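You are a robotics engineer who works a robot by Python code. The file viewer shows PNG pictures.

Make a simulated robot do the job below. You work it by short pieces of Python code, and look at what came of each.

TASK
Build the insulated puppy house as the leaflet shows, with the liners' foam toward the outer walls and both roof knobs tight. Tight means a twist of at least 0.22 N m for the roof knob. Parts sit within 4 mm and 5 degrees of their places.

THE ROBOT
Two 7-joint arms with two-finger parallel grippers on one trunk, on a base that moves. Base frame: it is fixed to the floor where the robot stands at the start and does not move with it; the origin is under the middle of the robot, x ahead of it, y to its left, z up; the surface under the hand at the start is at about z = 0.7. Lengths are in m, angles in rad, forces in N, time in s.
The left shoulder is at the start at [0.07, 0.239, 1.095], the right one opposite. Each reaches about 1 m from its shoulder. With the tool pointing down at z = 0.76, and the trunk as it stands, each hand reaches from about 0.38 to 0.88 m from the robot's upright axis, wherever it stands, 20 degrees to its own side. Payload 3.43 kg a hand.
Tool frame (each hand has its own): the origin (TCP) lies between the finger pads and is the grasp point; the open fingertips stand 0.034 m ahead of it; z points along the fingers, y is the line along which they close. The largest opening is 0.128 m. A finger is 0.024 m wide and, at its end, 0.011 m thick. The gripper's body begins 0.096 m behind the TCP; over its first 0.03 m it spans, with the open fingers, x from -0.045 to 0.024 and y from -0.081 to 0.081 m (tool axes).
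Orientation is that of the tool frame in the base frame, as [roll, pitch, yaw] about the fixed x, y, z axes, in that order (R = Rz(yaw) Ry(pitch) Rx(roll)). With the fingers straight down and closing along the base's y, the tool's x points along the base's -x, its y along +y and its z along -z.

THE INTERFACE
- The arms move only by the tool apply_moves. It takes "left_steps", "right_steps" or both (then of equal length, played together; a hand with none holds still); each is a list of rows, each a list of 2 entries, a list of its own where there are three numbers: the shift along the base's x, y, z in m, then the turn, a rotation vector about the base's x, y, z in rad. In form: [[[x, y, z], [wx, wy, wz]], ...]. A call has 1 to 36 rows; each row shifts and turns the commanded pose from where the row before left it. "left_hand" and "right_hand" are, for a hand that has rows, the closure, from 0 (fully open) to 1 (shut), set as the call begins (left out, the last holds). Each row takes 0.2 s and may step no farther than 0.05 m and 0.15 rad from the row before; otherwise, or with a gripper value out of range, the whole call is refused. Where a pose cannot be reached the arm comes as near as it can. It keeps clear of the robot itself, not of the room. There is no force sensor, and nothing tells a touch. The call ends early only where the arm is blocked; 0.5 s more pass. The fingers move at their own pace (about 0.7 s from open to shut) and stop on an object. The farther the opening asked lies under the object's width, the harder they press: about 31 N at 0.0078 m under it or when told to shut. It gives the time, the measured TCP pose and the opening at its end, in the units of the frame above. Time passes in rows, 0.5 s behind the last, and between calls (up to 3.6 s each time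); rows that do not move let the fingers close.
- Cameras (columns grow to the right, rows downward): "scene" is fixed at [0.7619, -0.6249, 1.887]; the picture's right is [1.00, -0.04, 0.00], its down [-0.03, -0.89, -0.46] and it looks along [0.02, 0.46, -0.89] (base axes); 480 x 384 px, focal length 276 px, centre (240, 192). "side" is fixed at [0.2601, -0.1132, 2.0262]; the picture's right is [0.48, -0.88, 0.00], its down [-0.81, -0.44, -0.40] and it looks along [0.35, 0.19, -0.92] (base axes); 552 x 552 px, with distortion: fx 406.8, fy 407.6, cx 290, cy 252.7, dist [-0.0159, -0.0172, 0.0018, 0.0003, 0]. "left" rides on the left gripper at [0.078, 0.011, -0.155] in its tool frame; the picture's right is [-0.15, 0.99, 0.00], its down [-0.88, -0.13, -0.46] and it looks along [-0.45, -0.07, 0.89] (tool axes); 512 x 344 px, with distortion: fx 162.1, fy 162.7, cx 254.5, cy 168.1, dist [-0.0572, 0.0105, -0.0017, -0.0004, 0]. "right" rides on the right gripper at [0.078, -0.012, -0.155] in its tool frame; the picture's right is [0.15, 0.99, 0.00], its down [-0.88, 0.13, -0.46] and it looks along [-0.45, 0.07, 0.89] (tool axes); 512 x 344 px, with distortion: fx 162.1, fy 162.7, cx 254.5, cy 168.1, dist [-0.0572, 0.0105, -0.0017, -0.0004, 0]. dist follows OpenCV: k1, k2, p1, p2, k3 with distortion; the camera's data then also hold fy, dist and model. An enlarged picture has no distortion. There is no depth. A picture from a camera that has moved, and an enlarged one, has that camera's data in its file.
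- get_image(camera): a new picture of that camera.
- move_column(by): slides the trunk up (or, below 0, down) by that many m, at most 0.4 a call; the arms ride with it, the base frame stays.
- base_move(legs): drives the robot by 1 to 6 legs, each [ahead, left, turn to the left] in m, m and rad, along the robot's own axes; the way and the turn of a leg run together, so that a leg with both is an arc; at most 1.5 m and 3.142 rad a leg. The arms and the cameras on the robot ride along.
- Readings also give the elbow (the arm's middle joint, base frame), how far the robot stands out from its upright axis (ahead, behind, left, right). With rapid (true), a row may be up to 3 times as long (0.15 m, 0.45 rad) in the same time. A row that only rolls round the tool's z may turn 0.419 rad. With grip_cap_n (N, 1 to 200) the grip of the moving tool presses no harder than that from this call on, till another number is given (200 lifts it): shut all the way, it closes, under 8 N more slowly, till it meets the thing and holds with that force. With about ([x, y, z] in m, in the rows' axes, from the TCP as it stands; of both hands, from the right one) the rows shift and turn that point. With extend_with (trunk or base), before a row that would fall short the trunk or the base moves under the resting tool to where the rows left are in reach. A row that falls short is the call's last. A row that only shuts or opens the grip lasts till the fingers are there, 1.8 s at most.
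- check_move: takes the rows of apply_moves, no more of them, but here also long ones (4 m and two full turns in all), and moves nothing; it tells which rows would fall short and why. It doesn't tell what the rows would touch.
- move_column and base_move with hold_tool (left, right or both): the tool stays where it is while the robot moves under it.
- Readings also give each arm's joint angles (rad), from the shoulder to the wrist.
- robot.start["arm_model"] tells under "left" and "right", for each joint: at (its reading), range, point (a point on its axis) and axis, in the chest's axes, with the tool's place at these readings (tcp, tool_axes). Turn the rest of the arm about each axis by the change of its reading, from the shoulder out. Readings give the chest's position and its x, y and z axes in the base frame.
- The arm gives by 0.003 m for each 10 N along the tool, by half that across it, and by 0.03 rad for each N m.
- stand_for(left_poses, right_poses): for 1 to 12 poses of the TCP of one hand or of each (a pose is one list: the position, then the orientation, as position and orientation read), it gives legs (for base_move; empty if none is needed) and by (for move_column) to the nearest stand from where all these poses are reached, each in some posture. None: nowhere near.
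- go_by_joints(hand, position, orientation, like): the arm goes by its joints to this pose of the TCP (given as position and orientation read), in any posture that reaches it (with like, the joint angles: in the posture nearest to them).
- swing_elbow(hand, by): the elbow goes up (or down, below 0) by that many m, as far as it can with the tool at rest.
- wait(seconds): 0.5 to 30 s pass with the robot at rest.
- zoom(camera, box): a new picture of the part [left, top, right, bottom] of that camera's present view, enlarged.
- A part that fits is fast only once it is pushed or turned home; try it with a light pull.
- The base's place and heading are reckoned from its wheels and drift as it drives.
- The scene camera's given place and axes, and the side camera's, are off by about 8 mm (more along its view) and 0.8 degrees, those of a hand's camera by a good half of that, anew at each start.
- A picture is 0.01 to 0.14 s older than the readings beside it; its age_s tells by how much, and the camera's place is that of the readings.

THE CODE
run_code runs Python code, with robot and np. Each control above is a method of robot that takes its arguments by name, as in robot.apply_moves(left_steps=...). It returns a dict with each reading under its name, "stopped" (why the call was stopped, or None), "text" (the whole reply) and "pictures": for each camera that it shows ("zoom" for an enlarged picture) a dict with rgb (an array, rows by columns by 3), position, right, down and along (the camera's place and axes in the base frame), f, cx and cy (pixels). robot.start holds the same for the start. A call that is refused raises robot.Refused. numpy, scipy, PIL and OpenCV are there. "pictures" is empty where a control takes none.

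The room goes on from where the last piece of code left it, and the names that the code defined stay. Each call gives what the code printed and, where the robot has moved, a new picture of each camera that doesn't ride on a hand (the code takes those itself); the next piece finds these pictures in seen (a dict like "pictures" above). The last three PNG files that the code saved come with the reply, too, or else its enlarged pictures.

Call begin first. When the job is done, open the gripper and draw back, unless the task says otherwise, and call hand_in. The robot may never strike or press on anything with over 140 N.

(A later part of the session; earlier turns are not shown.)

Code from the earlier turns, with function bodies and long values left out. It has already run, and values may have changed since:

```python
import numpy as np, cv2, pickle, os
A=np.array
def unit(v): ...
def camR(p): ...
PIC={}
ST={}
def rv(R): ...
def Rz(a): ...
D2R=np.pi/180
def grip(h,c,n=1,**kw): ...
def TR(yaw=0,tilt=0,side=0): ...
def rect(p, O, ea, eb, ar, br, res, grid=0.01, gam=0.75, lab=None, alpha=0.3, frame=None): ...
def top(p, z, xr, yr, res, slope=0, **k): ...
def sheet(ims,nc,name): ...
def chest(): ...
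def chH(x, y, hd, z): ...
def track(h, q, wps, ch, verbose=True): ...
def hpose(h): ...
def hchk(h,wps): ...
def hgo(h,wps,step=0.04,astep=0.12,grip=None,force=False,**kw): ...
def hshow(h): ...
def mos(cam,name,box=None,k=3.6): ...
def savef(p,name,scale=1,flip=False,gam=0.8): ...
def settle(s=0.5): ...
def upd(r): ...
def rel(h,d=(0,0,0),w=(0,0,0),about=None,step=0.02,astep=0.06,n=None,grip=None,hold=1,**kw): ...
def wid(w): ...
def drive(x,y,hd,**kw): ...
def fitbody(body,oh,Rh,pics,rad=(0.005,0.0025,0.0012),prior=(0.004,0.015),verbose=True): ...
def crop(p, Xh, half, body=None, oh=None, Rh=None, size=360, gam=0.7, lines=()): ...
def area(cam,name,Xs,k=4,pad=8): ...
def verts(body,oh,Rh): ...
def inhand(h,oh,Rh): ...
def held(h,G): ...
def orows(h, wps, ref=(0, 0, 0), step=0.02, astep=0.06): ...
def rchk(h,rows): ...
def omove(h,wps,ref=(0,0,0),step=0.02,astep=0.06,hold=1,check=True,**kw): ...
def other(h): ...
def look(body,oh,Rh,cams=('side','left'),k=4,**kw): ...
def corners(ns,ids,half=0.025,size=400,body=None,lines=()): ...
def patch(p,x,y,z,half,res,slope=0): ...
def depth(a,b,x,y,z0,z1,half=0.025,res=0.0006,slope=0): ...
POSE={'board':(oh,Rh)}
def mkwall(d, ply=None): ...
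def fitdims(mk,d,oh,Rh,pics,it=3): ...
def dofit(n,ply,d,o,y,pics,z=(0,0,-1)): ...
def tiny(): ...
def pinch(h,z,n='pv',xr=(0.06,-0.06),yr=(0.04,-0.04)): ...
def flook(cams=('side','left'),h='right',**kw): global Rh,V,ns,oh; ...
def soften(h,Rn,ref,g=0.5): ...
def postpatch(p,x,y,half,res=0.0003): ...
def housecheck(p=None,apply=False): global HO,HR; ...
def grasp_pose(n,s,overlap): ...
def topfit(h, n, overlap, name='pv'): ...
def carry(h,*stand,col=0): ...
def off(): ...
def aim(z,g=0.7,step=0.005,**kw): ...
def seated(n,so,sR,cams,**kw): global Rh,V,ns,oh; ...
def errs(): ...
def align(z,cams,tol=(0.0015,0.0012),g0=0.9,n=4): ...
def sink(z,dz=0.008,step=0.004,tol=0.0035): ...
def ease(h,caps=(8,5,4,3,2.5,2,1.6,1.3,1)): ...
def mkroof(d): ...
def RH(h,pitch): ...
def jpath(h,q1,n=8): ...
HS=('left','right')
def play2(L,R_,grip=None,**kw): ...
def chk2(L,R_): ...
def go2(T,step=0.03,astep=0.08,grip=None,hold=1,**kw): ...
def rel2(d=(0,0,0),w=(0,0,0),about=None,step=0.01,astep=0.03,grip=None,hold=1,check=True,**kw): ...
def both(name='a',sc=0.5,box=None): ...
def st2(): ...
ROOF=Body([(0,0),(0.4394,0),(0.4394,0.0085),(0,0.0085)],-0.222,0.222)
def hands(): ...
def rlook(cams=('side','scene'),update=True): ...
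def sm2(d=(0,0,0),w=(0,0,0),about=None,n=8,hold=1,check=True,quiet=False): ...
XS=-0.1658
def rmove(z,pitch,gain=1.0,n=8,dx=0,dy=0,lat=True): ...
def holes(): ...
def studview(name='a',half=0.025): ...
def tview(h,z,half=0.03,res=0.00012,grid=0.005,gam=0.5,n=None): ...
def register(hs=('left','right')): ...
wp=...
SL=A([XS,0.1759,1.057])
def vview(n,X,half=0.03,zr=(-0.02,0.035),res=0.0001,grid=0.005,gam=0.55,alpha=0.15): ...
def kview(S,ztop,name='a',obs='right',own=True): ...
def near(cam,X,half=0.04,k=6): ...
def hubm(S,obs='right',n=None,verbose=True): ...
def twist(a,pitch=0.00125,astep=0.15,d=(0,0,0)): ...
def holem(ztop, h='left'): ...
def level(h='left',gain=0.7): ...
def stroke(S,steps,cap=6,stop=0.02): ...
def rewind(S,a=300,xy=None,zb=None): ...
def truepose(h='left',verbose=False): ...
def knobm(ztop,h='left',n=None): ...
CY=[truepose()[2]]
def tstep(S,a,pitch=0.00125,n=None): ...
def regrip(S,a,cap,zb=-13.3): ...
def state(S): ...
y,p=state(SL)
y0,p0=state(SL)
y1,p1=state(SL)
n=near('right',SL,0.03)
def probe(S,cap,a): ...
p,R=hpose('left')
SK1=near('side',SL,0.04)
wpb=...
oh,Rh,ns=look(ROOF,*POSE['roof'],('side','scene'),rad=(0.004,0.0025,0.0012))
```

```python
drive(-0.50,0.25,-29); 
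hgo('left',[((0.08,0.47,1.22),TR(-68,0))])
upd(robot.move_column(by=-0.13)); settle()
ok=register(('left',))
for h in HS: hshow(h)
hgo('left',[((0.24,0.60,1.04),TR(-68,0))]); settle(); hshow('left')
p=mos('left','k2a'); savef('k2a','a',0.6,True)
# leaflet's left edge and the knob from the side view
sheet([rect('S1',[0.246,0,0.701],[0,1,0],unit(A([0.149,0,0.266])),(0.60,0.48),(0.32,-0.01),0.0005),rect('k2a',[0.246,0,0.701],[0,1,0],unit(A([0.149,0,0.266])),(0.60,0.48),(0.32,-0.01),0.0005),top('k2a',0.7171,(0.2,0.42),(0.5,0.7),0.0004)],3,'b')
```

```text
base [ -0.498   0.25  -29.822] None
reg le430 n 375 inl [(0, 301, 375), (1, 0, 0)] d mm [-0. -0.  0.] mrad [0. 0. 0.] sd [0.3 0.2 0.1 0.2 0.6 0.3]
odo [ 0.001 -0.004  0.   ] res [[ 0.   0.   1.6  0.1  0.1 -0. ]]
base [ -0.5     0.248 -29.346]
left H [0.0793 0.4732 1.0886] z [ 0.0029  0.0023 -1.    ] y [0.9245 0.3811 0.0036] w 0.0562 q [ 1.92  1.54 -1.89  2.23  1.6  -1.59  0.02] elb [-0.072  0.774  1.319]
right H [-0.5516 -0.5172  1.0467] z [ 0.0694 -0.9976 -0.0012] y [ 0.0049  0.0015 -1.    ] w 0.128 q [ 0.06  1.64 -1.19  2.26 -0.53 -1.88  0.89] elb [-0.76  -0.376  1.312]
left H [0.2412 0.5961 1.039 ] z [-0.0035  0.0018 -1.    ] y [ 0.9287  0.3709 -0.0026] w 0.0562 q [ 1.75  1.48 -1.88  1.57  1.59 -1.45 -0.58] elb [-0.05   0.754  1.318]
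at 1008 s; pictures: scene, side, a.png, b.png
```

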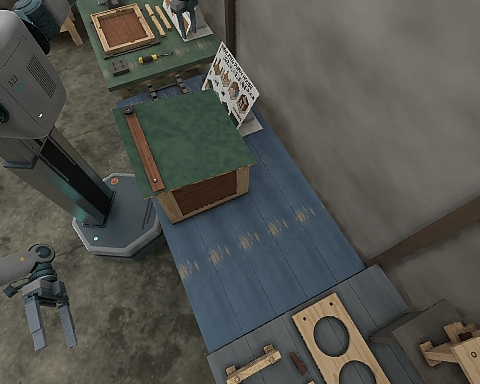

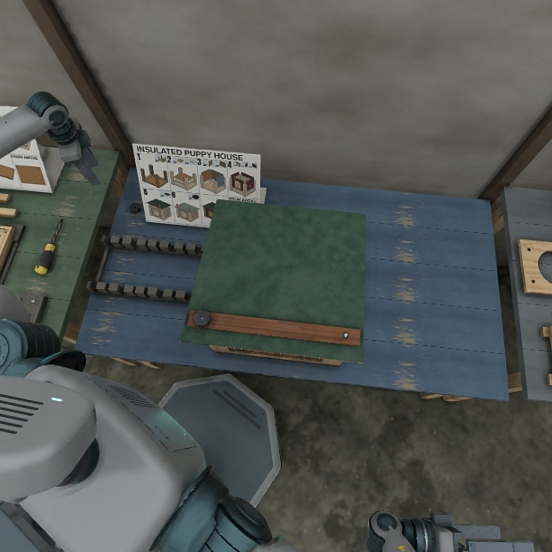

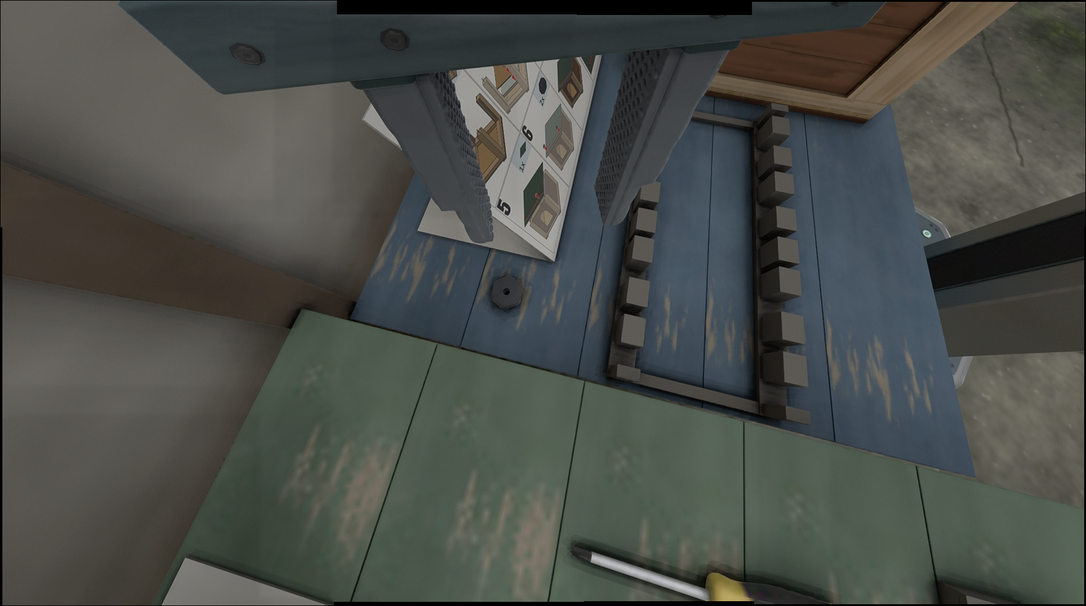

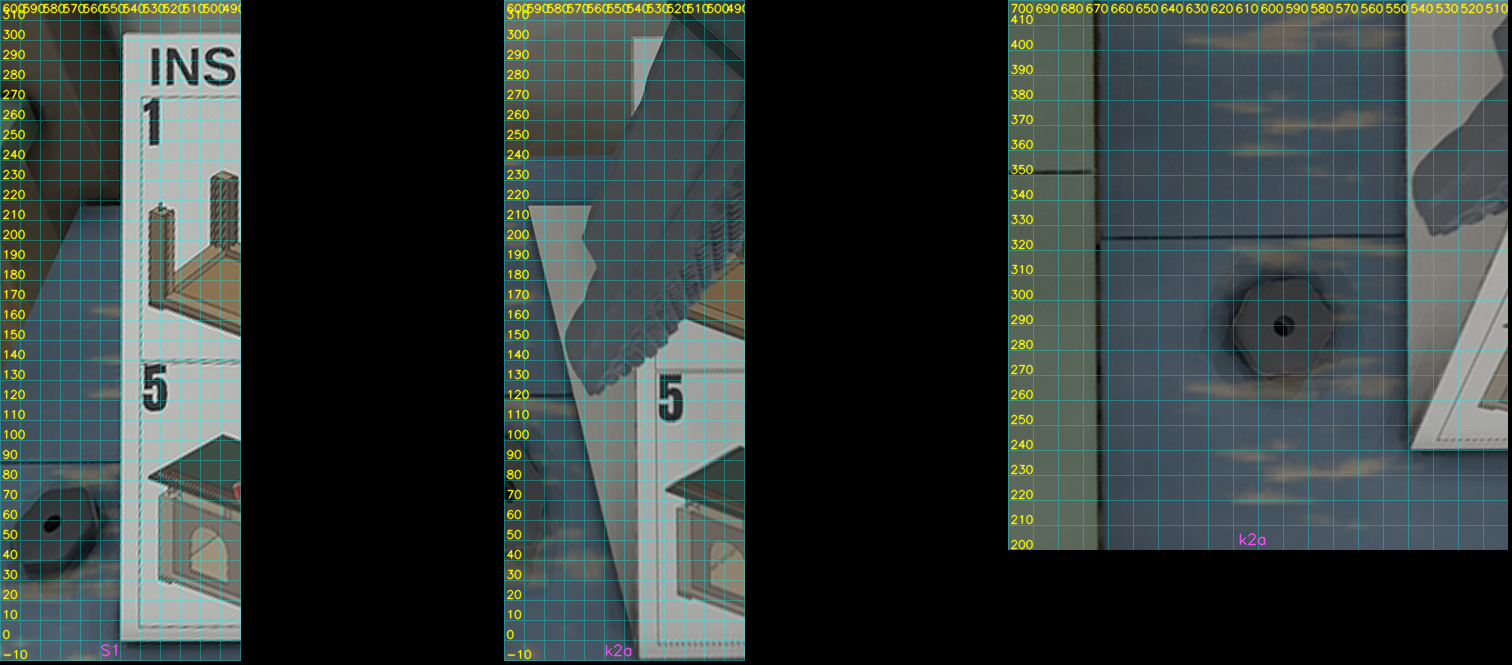

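```python
K2=A([0.2926,0.5914,0.7171])
hgo('left',[((0.24,0.597,0.86),TR(-66,0)),((0.262,0.595,0.775),TR(-66,0))],step=0.03,grip=wid(0.048)); settle(); hshow('left')
X=A([0.30,0.56,0.85]); ims=[]
for c in('side','scene'):
    n=near(c,X,0.16,k=5); ims.append(crop(n,X,0.16,size=600))
zt=hpose('left')[0][2]-0.7171
ims.append(tview('left',zt,0.06,0.0002,grid=0.01)[0])
sheet(ims,3,'a')
```

```text
left H [0.2631 0.5969 0.7737] z [ 0.0011 -0.0039 -1.    ] y [ 0.9114  0.4114 -0.0006] w 0.0482 q [ 1.23  1.18 -2.03  1.15  1.81 -0.81 -0.72] elb [0.016 0.669 1.239]
at 1011 s; pictures: scene, side, a.png
```

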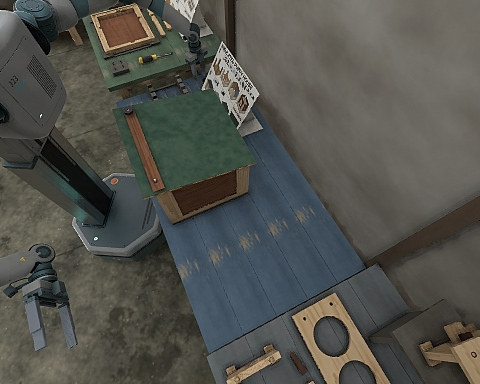

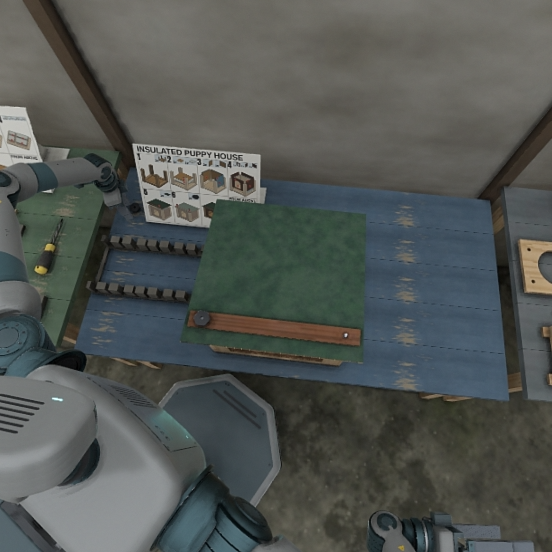

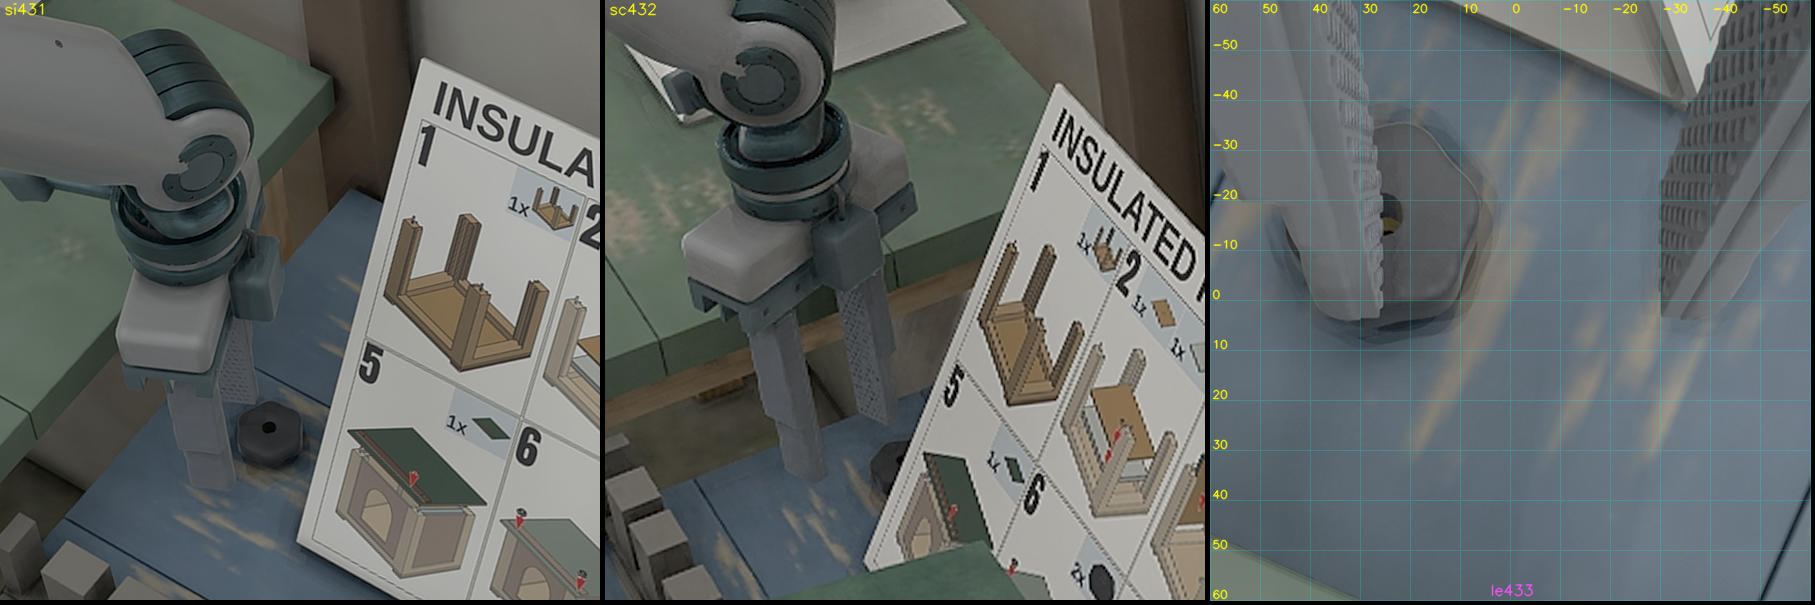

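```python
p,R=hpose('left')
rel('left',R@A([-0.0168,0.0265,0])+A([0,0,-0.010]),w=level(gain=0.6),step=0.012); settle(); hshow('left')
print(knobm(0.7171))
ims=[]
for c in('side','scene'):
    n=near(c,X,0.16,k=5); ims.append(crop(n,X,0.16,size=600))
zt=hpose('left')[0][2]-0.7171
ims.append(tview('left',zt,0.04,0.000134)[0])
sheet(ims,3,'a')
```

```text
left H [0.2922 0.5923 0.7635] z [ 0.0015  0.0007 -1.    ] y [0.9123 0.4096 0.0016] w 0.0482 q [ 1.18  1.08 -1.98  0.96  1.89 -0.85 -0.84] elb [0.035 0.637 1.213]
(array([-1.1646, -1.2303]), np.float64(19.037648052733932), np.float64(0.1397286812824007), 'le434')
at 1013 s; pictures: scene, side, a.png
```

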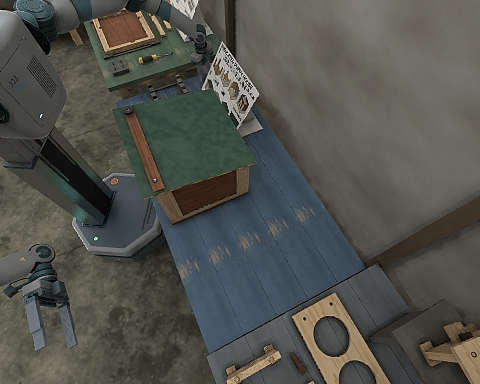

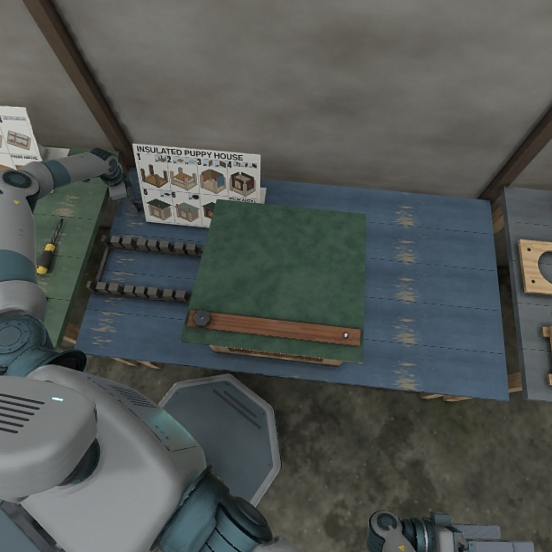

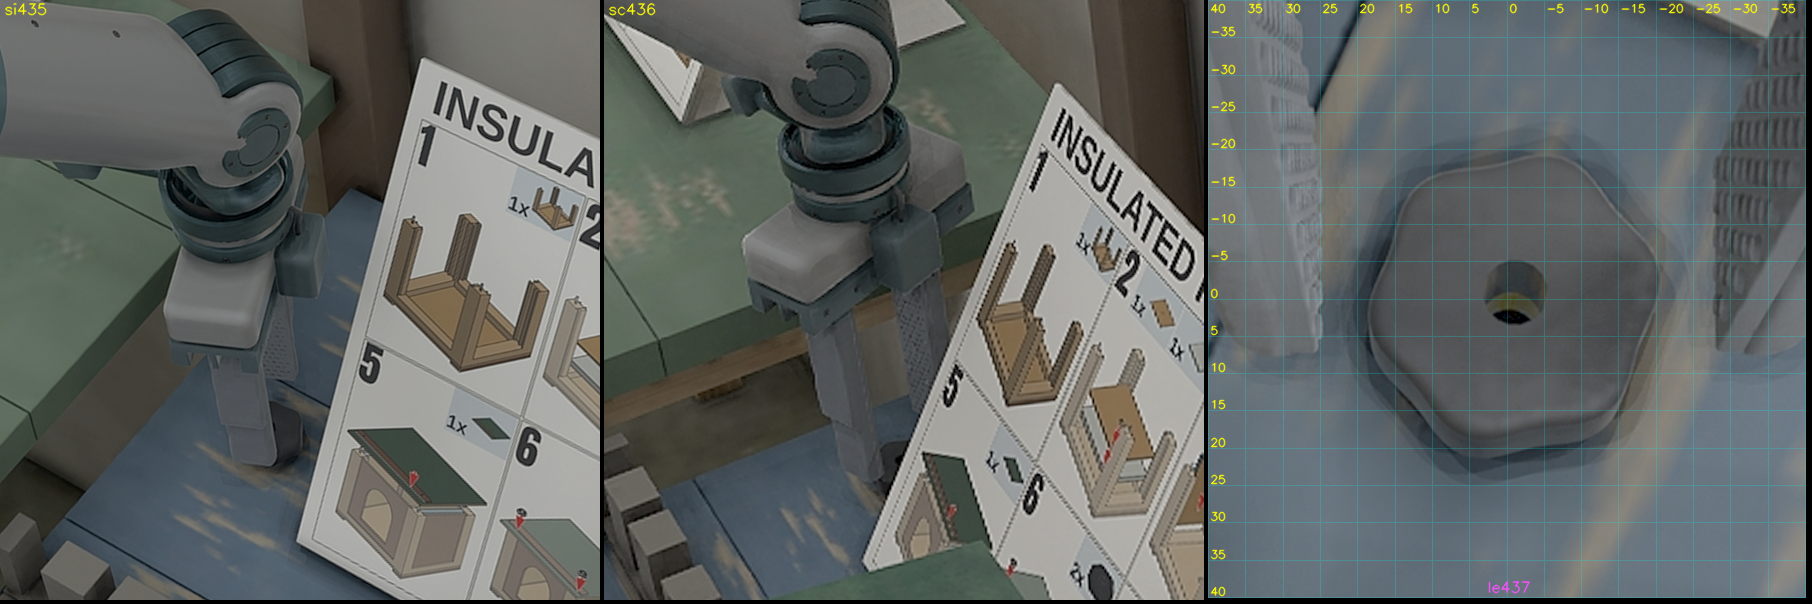

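```python
p,R=hpose('left')
rel('left',R@A([-0.0005,-0.0005,0])+A([0,0,0.7398-p[2]]),step=0.007); settle(); hshow('left')
c,ph,rs,_=knobm(0.7171); print(c,ph,rs)
ims=[]
for cc in('side','scene'):
    n=near(cc,X,0.16,k=5); ims.append(crop(n,X,0.16,size=600))
zt=hpose('left')[0][2]-0.7171
ims.append(tview('left',zt,0.04,0.000134)[0])
sheet(ims,3,'a')
```

```text
left H [0.293  0.5905 0.741 ] z [ 0.0015  0.0007 -1.    ] y [0.9123 0.4096 0.0016] w 0.0482 q [ 1.13  1.03 -1.99  0.88  1.96 -0.82 -0.89] elb [0.037 0.624 1.2  ]
[ 0.2249 -0.626 ] 18.88100897085527 0.1373587510281934
at 1015 s; pictures: scene, side, a.png
```

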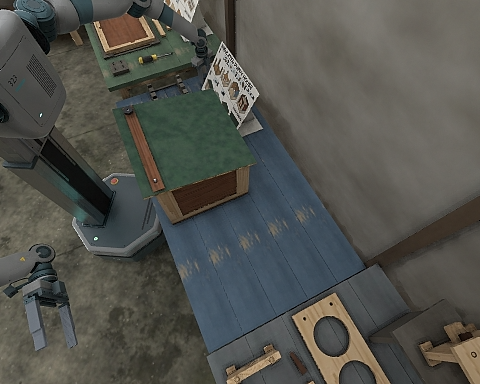

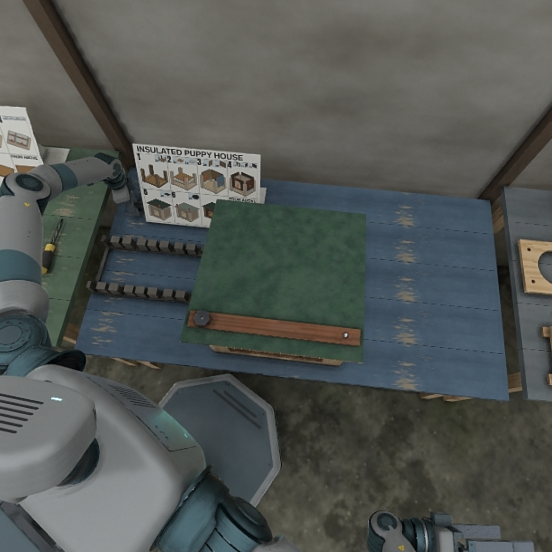

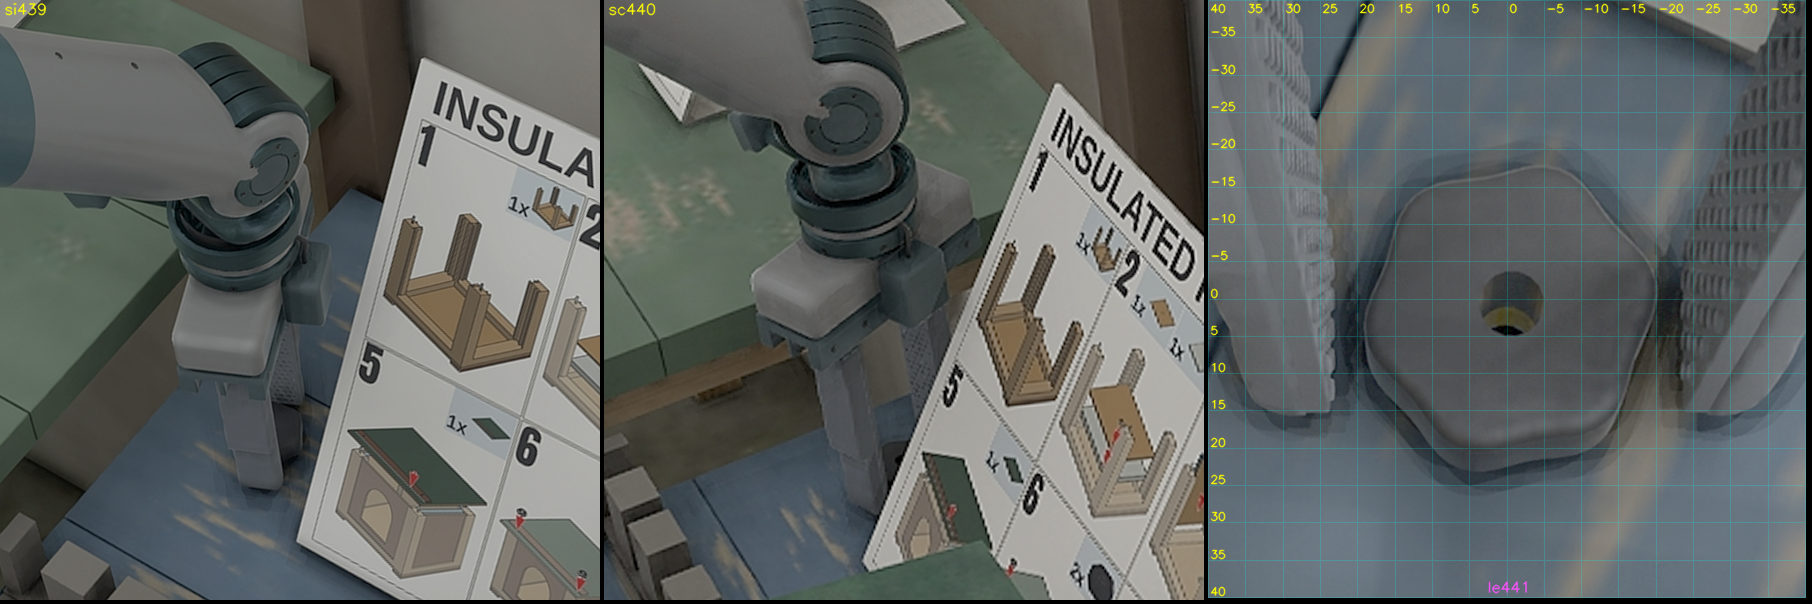

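```python
grip('left',1.0,n=6,grip_cap_n=15); settle(); hshow('left'); ZK2=hpose('left')[0][2]-0.7006; print(ZK2,knobm(0.7171))
rel('left',(-0.003,0.001,0.025),step=0.008)
hgo('left',[((0.24,0.597,0.86),TR(-66,0)),((0.21,0.58,1.0),TR(-66,0)),((0.10,0.47,1.09),TR(-60,0))],step=0.035); hshow('left')
print(knobm(hpose('left')[0][2]-ZK2+0.0165))
upd(robot.move_column(by=0.13)); drive(-0.72,-0.352,0); settle()
hgo('left',[((-0.24,-0.02,1.22),TR(-5,0))]); settle()
ok=register(('left',))
for h in HS: hshow(h)
dy=A([0,-0.3518,0]); wp2=[(A(p)+dy,R) for p,R in wp]
print(hchk('right',wp2)); track('right',A(ST['right_joint angles']),[hpose('right')]+wp2,chest()); tiny()
```

```text
left H [0.293  0.5923 0.741 ] z [-0.0001 -0.0012 -1.    ] y [ 0.911   0.4123 -0.0006] w 0.0376 q [ 1.12  1.03 -1.98  0.87  1.96 -0.82 -0.9 ] elb [0.038 0.621 1.199]
0.04039999999999988 (array([-0.0185, -0.5835]), np.float64(18.364489039315654), np.float64(0.12474631420161114), 'le442')
left H [0.0998 0.4712 1.0894] z [-0.0039 -0.0045 -1.    ] y [ 0.8673  0.4977 -0.0056] w 0.0376 q [ 1.74  1.51 -1.72  2.16  1.59 -1.58  0.11] elb [-0.064  0.766  1.323]
(array([ 0.1594, -0.5944]), np.float64(17.986791181281163), np.float64(0.10573765885335366), 'le443')
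base [-0.729 -0.352 -0.183] None
reg le444 n 318 inl [(0, 271, 316), (1, 0, 2)] d mm [-0. -0.  0.] mrad [ 0. -0. -0.] sd [0.2 0.3 0.1 0.1 0.2 0.1]
odo [ 0.0066 -0.006  -0.0078] res [[ 0.   0.  -0.1  0.7  0.3 -0. ]]
base [-0.729 -0.355 -0.632]
left H [-0.2354 -0.0249  1.2217] z [ 0.0002  0.0026 -1.    ] y [0.0943 0.9955 0.0026] w 0.0376 q [ 1.8   1.11 -1.81  2.17  1.63 -1.48  0.96] elb [-0.433  0.253  1.485]
right H [-0.4015 -1.051   1.1727] z [ 0.5409 -0.8411 -0.0012] y [ 0.001   0.0021 -1.    ] w 0.128 q [ 0.06  1.63 -1.2   2.26 -0.53 -1.89  0.89] elb [-0.652 -1.023  1.439]
every row is in reach
   [-0.402 -1.051  1.173] e 0.0000 [ 0.07  1.62 -1.2   2.25 -0.53 -1.89  0.87] elb [-0.65 -1.03  1.43]
   [-0.42  -0.802  1.12 ] e 0.0000 [-0.25  1.27 -1.19  2.41 -1.35 -1.77  0.44] elb [-0.69 -1.    1.29]
   [-0.38  -0.552  1.08 ] e 0.0000 [-0.18  0.84 -1.18  2.34 -1.49 -1.19  0.09] elb [-0.71 -0.89  1.14]
   [-0.31  -0.302  1.05 ] e 0.0000 [ 0.1   0.42 -1.27  2.06 -1.23 -0.79 -0.16] elb [-0.61 -0.74  1.04]
at 1032 s; pictures: scene, side, t.png
```

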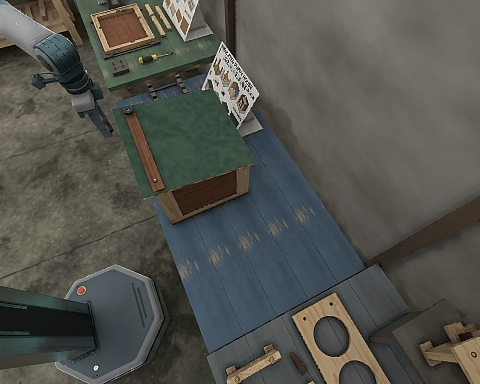

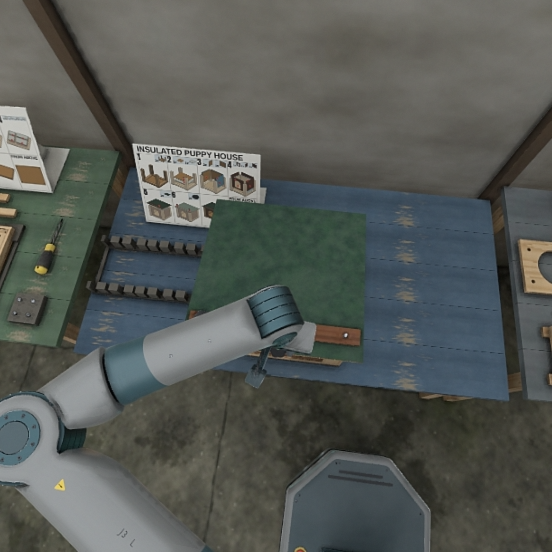

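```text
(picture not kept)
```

```python
hgo('right',wp2,grip=0.0); hshow('right')
hgo('left',[((XS,-0.1759,1.17),TR(20,0)),((XS,-0.1759,1.125),TR(86,0))],step=0.03,astep=0.14); settle()
tp,tR,yaw=truepose(verbose=True); print(tp.round(4),tR[:,2].round(4)); hshow('left')
POSE['roof']=(oh,Rh)
tp,tR,yaw=truepose(); SR=A([XS+0.0002,-0.1759,1.057])
rel('left',SR+A([0,0,0.040+0.006])-tp,w=level(gain=0.6),step=0.008); settle()
tp,tR,yaw=truepose(); print(((tp-SR)*1000).round(1),tR[:,2].round(4)); hshow('left')
nr,n2=kview(SR,tp[2]-0.0404+0.0165)
n3=near('scene',SR,0.04); sheet([crop(n3,SR+A([0,0,0.005]),0.03,size=500,gam=0.55)],1,'b')
```

```text
right H [-0.3125 -0.3026  1.05  ] z [ 0.8704  0.4923 -0.0062] y [-0.0049 -0.0039 -1.    ] w 0.128 q [ 0.33  0.46 -1.56  2.08 -1.21 -1.05 -0.06] elb [-0.531 -0.76   1.069]
fit [('le445', 182, 160, 0.13)] d mm [ 2.2 -0.5 -1.1] mrad [-0.8 -3.  -2.7] sd [0.1 0.2 1.1 2.8 2.3 0.7]
[-0.1685 -0.1787  1.125 ] [-0.0023 -0.     -1.    ]
left H [-0.1671 -0.179   1.1235] z [ 0.0006 -0.     -1.    ] y [-0.9977  0.0672 -0.0006] w 0.0376 q [ 1.62  0.67 -1.86  1.94  1.5  -1.31  2.78] elb [-0.295  0.121  1.449]
[ 0.1  0.1 45.6] [-0.0024  0.0001 -1.    ]
left H [-0.1644 -0.1751  1.1021] z [ 0.0006 -0.     -1.    ] y [-0.9977  0.0672 -0.0006] w 0.0376 q [ 1.58  0.67 -1.87  1.92  1.47 -1.29  2.77] elb [-0.293  0.122  1.44 ]
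obs right dir [ 0.75 -0.66  0.  ]
at 1044 s; pictures: scene, side, a.png, b.png
```

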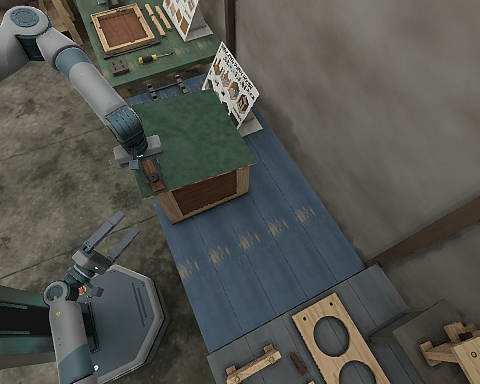

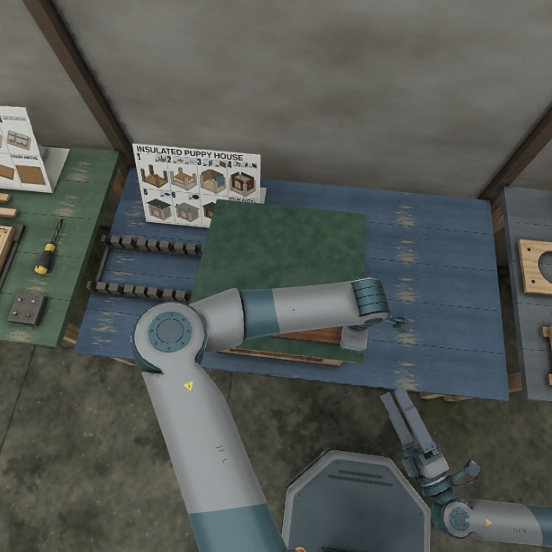

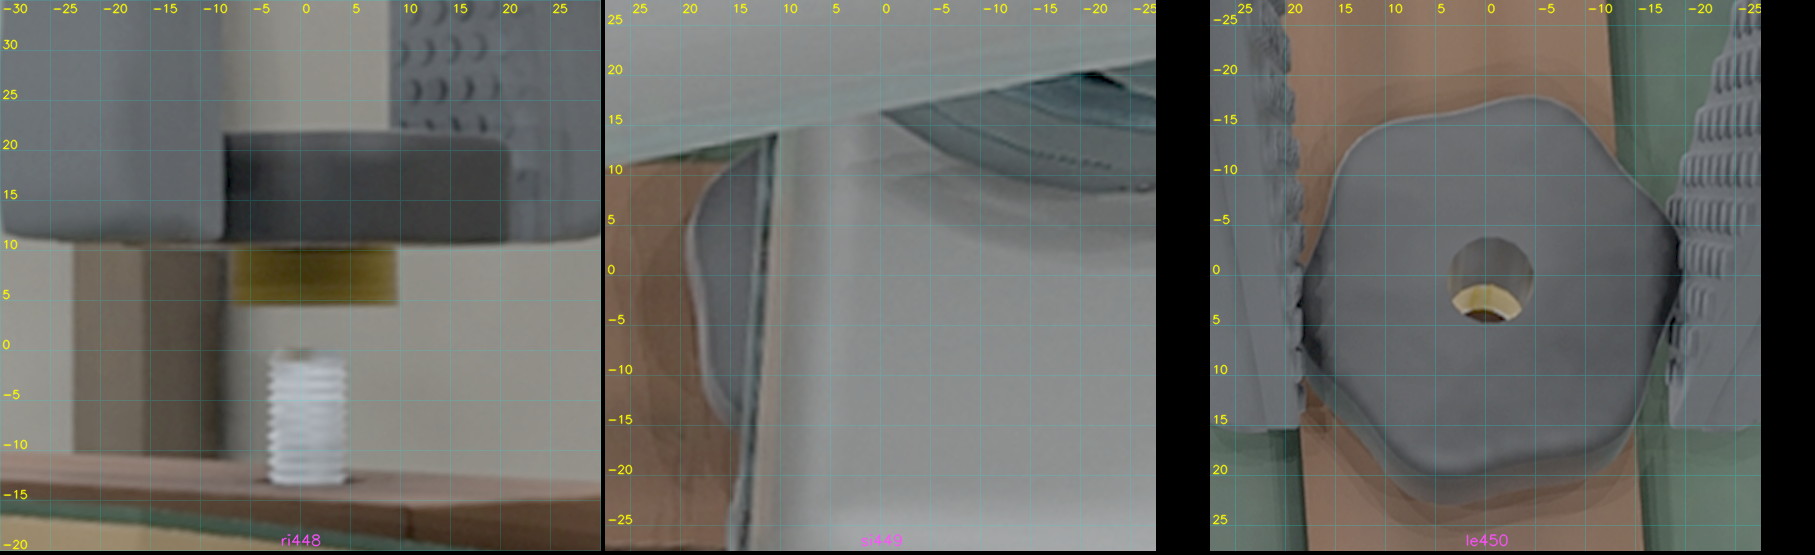

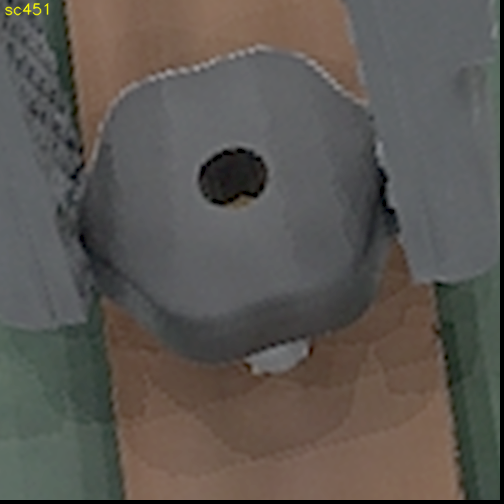

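```python
OBSP=(A(PIC[nr]['position']).copy(),camR(PIC[nr]).copy())
def topv(n,S,z,half=0.012): return rect(n,[S[0],S[1],z],[0,1,0],[1,0,0],(half,-half),(half,-half),half/200,grid=0.002,gam=0.55,alpha=0.15)
sheet([topv(n3,SR,1.057+0.0044+0.0165),topv('C1',SR,1.057),topv('S1',SR,1.057),topv(ns[1],SR,1.057),topv(ns[0],SR,1.057)],3,'a')
```

```text
at 1044 s; pictures: a.png
```

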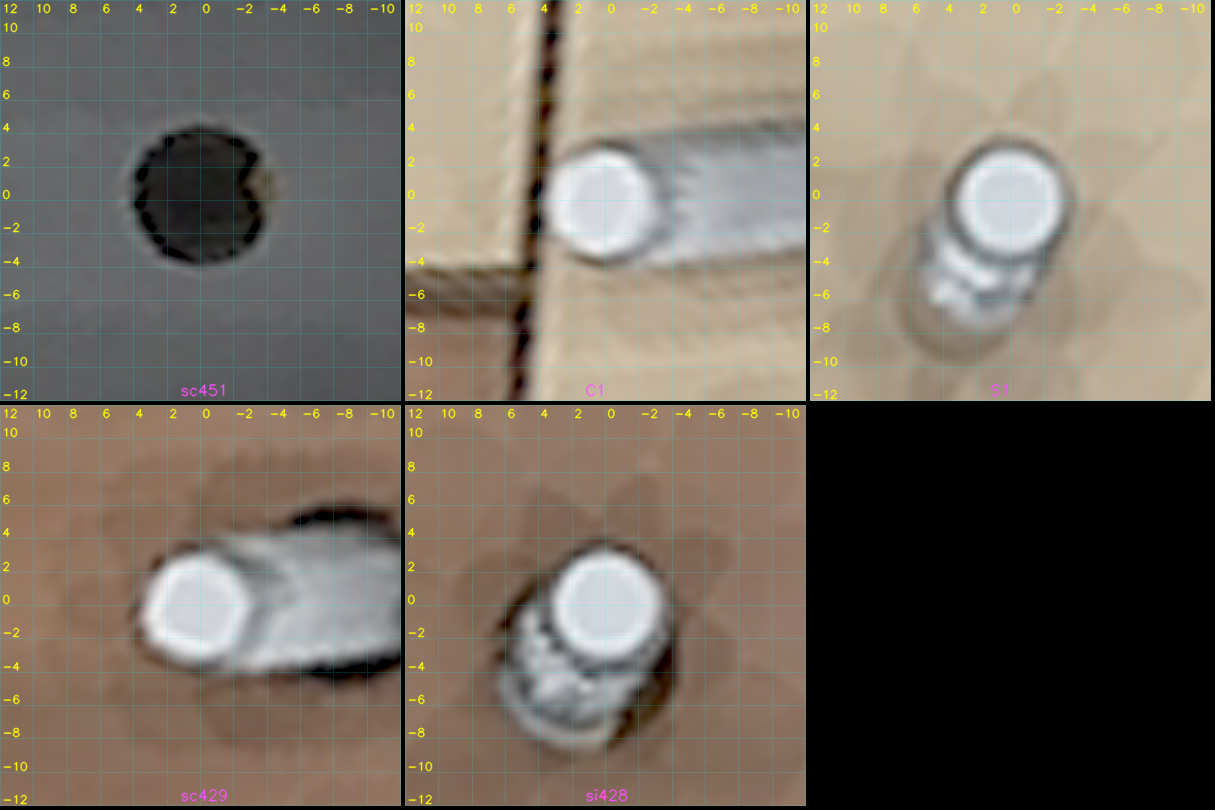

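```python
rel('left',(-0.0004,0.0004,-0.004),step=0.002); n,lat,zb=hubm(SR); ims=[vview(n,SR,0.02,(-0.018,0.012))[0]]
zprev=zb
for dz in (2.5,2.5,2,1.5,1.2,1.0,1.0):
    rel('left',(0,0,-dz/1000),step=0.001); n,lat,zb=hubm(SR); ims.append(vview(n,SR,0.02,(-0.018,0.012))[0])
    if zb>zprev-0.3: break
    zprev=zb
settle(); hshow('left'); sheet(ims,4,'a')
```

```text
hub lat 0.85 width 15.1 bottom 1.40 top 6.90 tcp [ 2.   0.8 40.6] j7 2.770 w 0.0376
  hub lat 0.50 width 15.0 bottom -1.70 top 3.70 tcp [ 0.8  1.4 37.8] j7 2.772 w 0.0376
  hub lat 0.30 width 15.2 bottom -3.50 top 1.80 tcp [ 1.3  1.  36.6] j7 2.773 w 0.0376
  hub lat 0.17 width 15.3 bottom -5.50 top -0.20 tcp [ 1.4  0.8 33.3] j7 2.773 w 0.0376
  hub lat 0.55 width 15.3 bottom -7.90 top -2.60 tcp [ 1.7  0.1 32. ] j7 2.773 w 0.0376
  hub lat 0.91 width 15.4 bottom -8.00 top -2.70 tcp [ 1.7  0.1 32. ] j7 2.772 w 0.0376
left H [-0.1639 -0.1758  1.089 ] z [ 0.0006 -0.     -1.    ] y [-0.9977  0.0672 -0.0006] w 0.0376 q [ 1.56  0.67 -1.88  1.91  1.45 -1.28  2.77] elb [-0.295  0.12   1.427]
at 1050 s; pictures: scene, side, a.png
```

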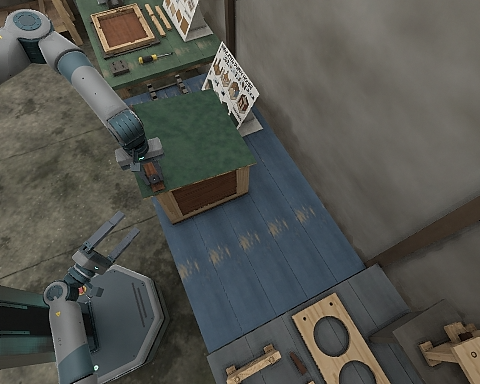

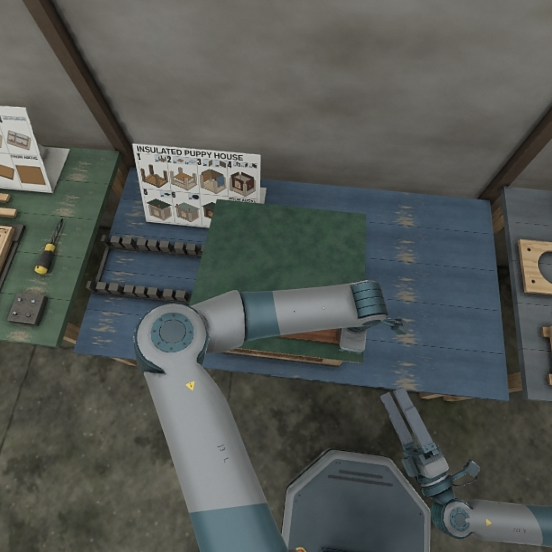

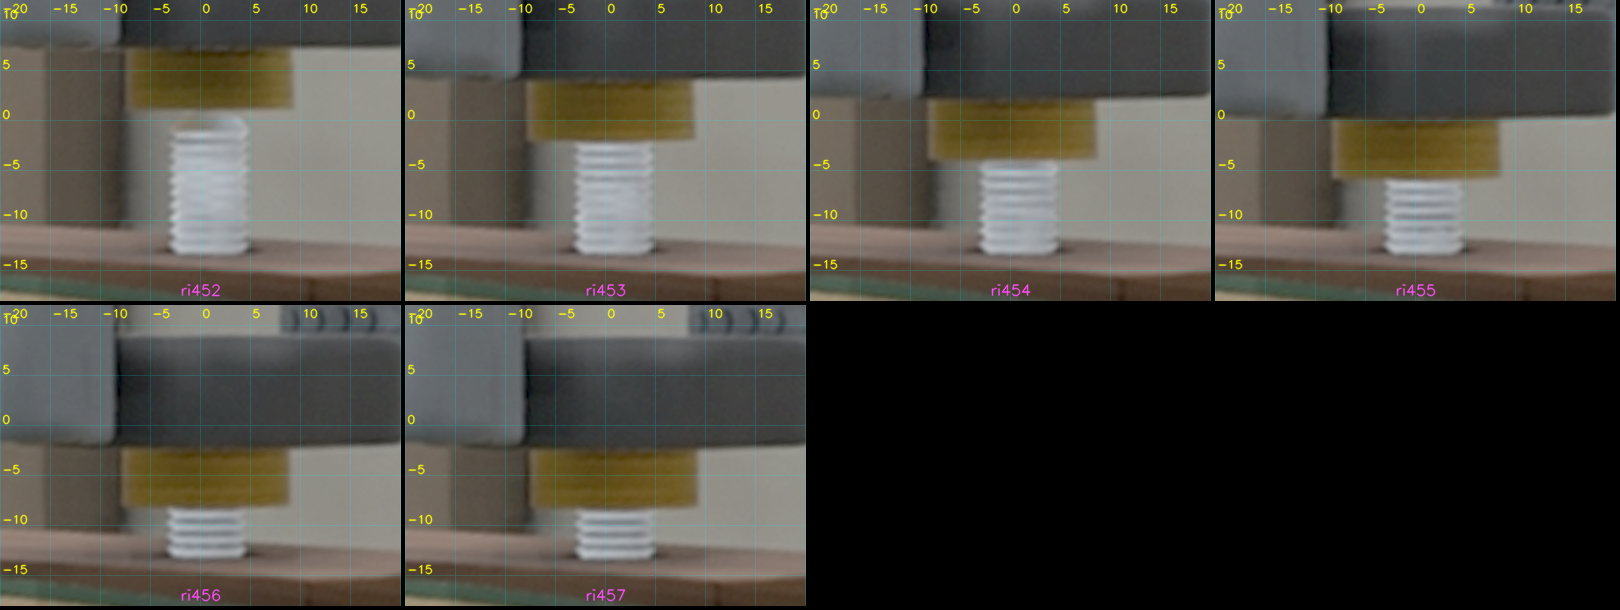

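```python
rel('left',(0,0,-0.0005)); TOT=0
for i in range(4):
    e=twist(-79*D2R); TOT+=79; n,lat,zb=hubm(SR)
assert zb<-8.7
rel('left',(0,0,0.0035),step=0.002); n,lat,zb2=hubm(SR); rel('left',(0,0,-0.0018),step=0.002)
assert zb2<-8.3
def regrip(S,a,cap,zb=-13.3,align=True):
    y0=truepose()[2]; grip('left',wid(0.054),n=4,grip_cap_n=15); y1=truepose()[2]; print('spring-back mrad %.1f'%((y0-y1)*1000))
    rel('left',w=(0,0,a*D2R),astep=0.3)
    tp=truepose()[0]; c,ph,rs,_=knobm(S[2]+zb/1000+0.0165); p,R=hpose('left')
    d=R@A([(c[0]+0.3)/1000,(c[1]+0.6)/1000,0])*0.7; d[2]=0.7*(S[2]+zb/1000+0.0400-p[2])
    rel('left',d,w=level(gain=0.5)+A([0,0,-ph*D2R*align])); settle()
    print('before grip',knobm(S[2]+zb/1000+0.0165)[:2],((truepose()[0]-S)*1000).round(1),((hpose('left')[0]-S)*1000).round(1),'j7',ST['left_joint angles'][6])
    CY[0]=truepose()[2]; grip('left',1.0,n=6,grip_cap_n=cap); print('after grip lag %.1f'%((truepose()[2]-CY[0])*1000),ST['left_grip_width'])
ims=[]
for k in range(2):
    regrip(SR,300 if k else 300+12,15,zb-0.2,align=False)
    for i in range(4):
        e=twist(-75*D2R); TOT+=75; n,lat,zb=hubm(SR)
        if e>0.02: raise RuntimeError('lag')
    ims.append(vview(n,SR,0.03,(-0.02,0.015))[0])
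sheet(ims,2,'a'); print(TOT)
```

```text
twist -1.379 lag mrad [ 2. -6. -5.] j7 lag 8  hub lat 0.55 width 15.3 bottom -8.20 top -3.00 tcp [ 2.1 -0.2 32.4] j7 1.401 w 0.0377
twist -1.379 lag mrad [-0.  0. -0.] j7 lag -1  hub lat 0.70 width 15.2 bottom -8.60 top -3.30 tcp [ 1.8  0.4 31.1] j7 0.021 w 0.0377
twist -1.379 lag mrad [-3. -3. -2.] j7 lag -5  hub lat 0.50 width 15.4 bottom -8.70 top -3.50 tcp [ 0.9  0.2 31.6] j7 -1.363 w 0.0377
twist -1.379 lag mrad [ 1. -2.  1.] j7 lag -0  hub lat 0.65 width 15.3 bottom -9.10 top -3.60 tcp [ 1.   0.4 30.9] j7 -2.742 w 0.0377
  hub lat 0.20 width 15.4 bottom -8.90 top -3.40 tcp [ 1.   0.4 30.9] j7 -2.738 w 0.0377
spring-back mrad -0.2
before grip (array([-0.2389, -0.1497]), np.float64(28.303927197012204)) [-0.1  0.3 33.3] [ 2.3  1.  32.1] j7 2.698
after grip lag -0.4 0.0387
twist -1.309 lag mrad [-0.  1. -2.] j7 lag 8  hub lat 0.80 width 15.4 bottom -9.20 top -4.00 tcp [ 2.3  0.7 31.9] j7 1.396 w 0.0387
twist -1.309 lag mrad [-1. -0.  3.] j7 lag 11  hub lat 0.90 width 15.4 bottom -9.40 top -4.20 tcp [ 1.6  0.2 30.1] j7 0.098 w 0.0387
twist -1.309 lag mrad [2. 3. 5.] j7 lag -0  hub lat 0.80 width 15.4 bottom -9.90 top -4.70 tcp [ 1.4  0.5 29.8] j7 -1.211 w 0.0387
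twist -1.309 lag mrad [ 1.  4. -3.] j7 lag -7  hub lat 1.00 width 15.4 bottom -10.40 top -5.30 tcp [ 1.5  0.7 29.6] j7 -2.527 w 0.0387
spring-back mrad -0.0
before grip (array([-0.3463, -0.518 ]), np.float64(28.270468459919893)) [-0.3  0.5 31.6] [ 1.3  1.4 30.5] j7 2.7
after grip lag -0.0 0.038
twist -1.309 lag mrad [-1. -0.  2.] j7 lag 9  hub lat 0.70 width 15.4 bottom -10.40 top -5.50 tcp [ 1.8  0.1 29.9] j7 1.405 w 0.038
twist -1.309 lag mrad [-0. -0. -1.] j7 lag -3  hub lat 0.15 width 15.3 bottom -10.80 top -5.50 tcp [ 1.6 -0.4 29.7] j7 0.093 w 0.038
twist -1.309 lag mrad [-3.  2.  6.] j7 lag 3  hub lat 0.65 width 15.5 bottom -10.40 top -5.70 tcp [ 1.1 -0.2 29.4] j7 -1.213 w 0.038
twist -1.309 lag mrad [-1.  1. -2.] j7 lag 9  hub lat 0.75 width 15.5 bottom -9.40 top -5.90 tcp [ 1.2  2.  29.7] j7 -2.513 w 0.038
916
at 1099 s; pictures: scene, side, a.png
```

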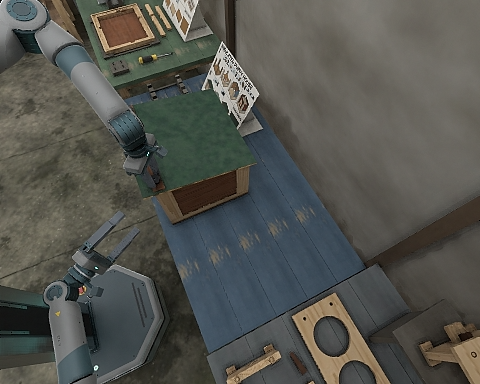

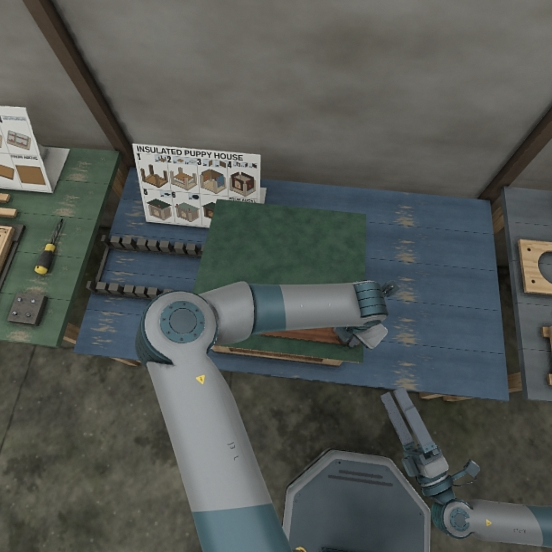

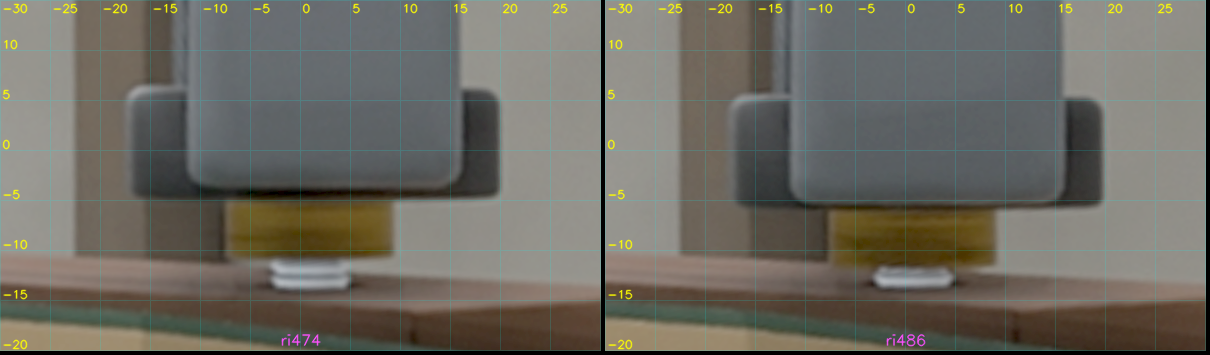

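```python
regrip(SR,300,15,-11.7,align=False)
for i in range(4):
    e=twist(-75*D2R); TOT+=75; n,lat,zb=hubm(SR)
    if e>0.02: raise RuntimeError('lag')
ims=[vview(n,SR,0.02,(-0.018,0.0))[0]]
regrip(SR,300,31,-12.8,align=False); grip('left',wid(0.046),n=3)
def probe(S,cap,a,verbose=False):
    def stt():
        yaw=truepose()[2]; ph=knobm(S[2]-0.013+0.0165)[1]; return yaw,ph
    y,p=stt(); k0=y/D2R-p
    grip('left',1.0,n=6 if cap>10 else 8,grip_cap_n=cap)
    rel('left',(0,0,-0.00125*a/360),w=(0,0,-a*D2R),astep=0.06,hold=0); y0,p0=stt(); w=ST['left_grip_width']
    grip('left',wid(0.046),n=3,grip_cap_n=31); y1,p1=stt(); turned=a+((k0-(y1/D2R-p1))-a+30)%60-30; sb=(y0-y1+np.pi)%(2*np.pi)-np.pi
    print('cap',cap,'asked',a,'knob turned %.2f'%turned,'spring-back mrad %.1f -> %.2f Nm'%(sb*1000,sb/0.03),'w',w,'j7',ST['left_joint angles'][6]); return turned,sb/0.03
RAMP=[]
for i in range(9):
    t,tq=probe(SR,31,30); TOT+=t; RAMP.append((round(TOT),round(tq,2))); ims.append(vview(near('right',SR,0.03),SR,0.02,(-0.018,0.0))[0])
    if tq>0.2: break
sheet(ims,3,'a'); print(RAMP)
```

```text
spring-back mrad -0.5
before grip (array([-0.261 , -0.8831]), np.float64(28.1961257044082)) [-0.8  0.4 30.3] [ 1.3  0.9 28.9] j7 2.705
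after grip lag -0.3 0.0385
twist -1.309 lag mrad [-1. -2. -1.] j7 lag 2  hub lat 0.80 width 15.4 bottom -11.40 top -6.20 tcp [ 1.6  0.6 28.6] j7 1.398 w 0.0385
twist -1.309 lag mrad [1. 2. 8.] j7 lag 12  hub lat 0.80 width 15.4 bottom -11.90 top -6.60 tcp [ 2.4 -0.3 28.3] j7 0.101 w 0.0385
twist -1.309 lag mrad [-5.  5. -7.] j7 lag -10  hub lat 0.50 width 15.4 bottom -12.00 top -7.00 tcp [ 2.4 -0.2 28.1] j7 -1.218 w 0.0385
twist -1.309 lag mrad [0. 2. 2.] j7 lag 10  hub lat 0.80 width 15.4 bottom -12.10 top -7.00 tcp [ 2.4 -0.3 27.9] j7 -2.517 w 0.0385
spring-back mrad 0.6
before grip (array([ 0.0506, -0.1943]), np.float64(28.144586477619548)) [-0.2  0.6 28.8] [ 2.   0.5 27.3] j7 2.71
after grip lag -0.4 0.0378
cap 31 asked 30 knob turned 29.89 spring-back mrad 0.6 -> 0.02 Nm w 0.0379 j7 2.194
cap 31 asked 30 knob turned 30.45 spring-back mrad 1.4 -> 0.05 Nm w 0.0378 j7 1.667
cap 31 asked 30 knob turned 30.81 spring-back mrad 2.1 -> 0.07 Nm w 0.0378 j7 1.143
cap 31 asked 30 knob turned 29.58 spring-back mrad 1.1 -> 0.04 Nm w 0.038 j7 0.621
cap 31 asked 30 knob turned 30.42 spring-back mrad 1.7 -> 0.06 Nm w 0.0382 j7 0.096
cap 31 asked 30 knob turned 29.96 spring-back mrad 1.9 -> 0.06 Nm w 0.0379 j7 -0.426
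cap 31 asked 30 knob turned 29.17 spring-back mrad 2.5 -> 0.08 Nm w 0.038 j7 -0.948
cap 31 asked 30 knob turned 30.41 spring-back mrad 1.7 -> 0.06 Nm w 0.0382 j7 -1.466
cap 31 asked 30 knob turned 29.16 spring-back mrad 7.8 -> 0.26 Nm w 0.0381 j7 -1.988
[(1246, np.float64(0.02)), (1276, np.float64(0.05)), (1307, np.float64(0.07)), (1337, np.float64(0.04)), (1367, np.float64(0.06)), (1397, np.float64(0.06)), (1426, np.float64(0.08)), (1457, np.float64(0.06)), (1486, np.float64(0.26))]
at 1174 s; pictures: scene, side, a.png
```

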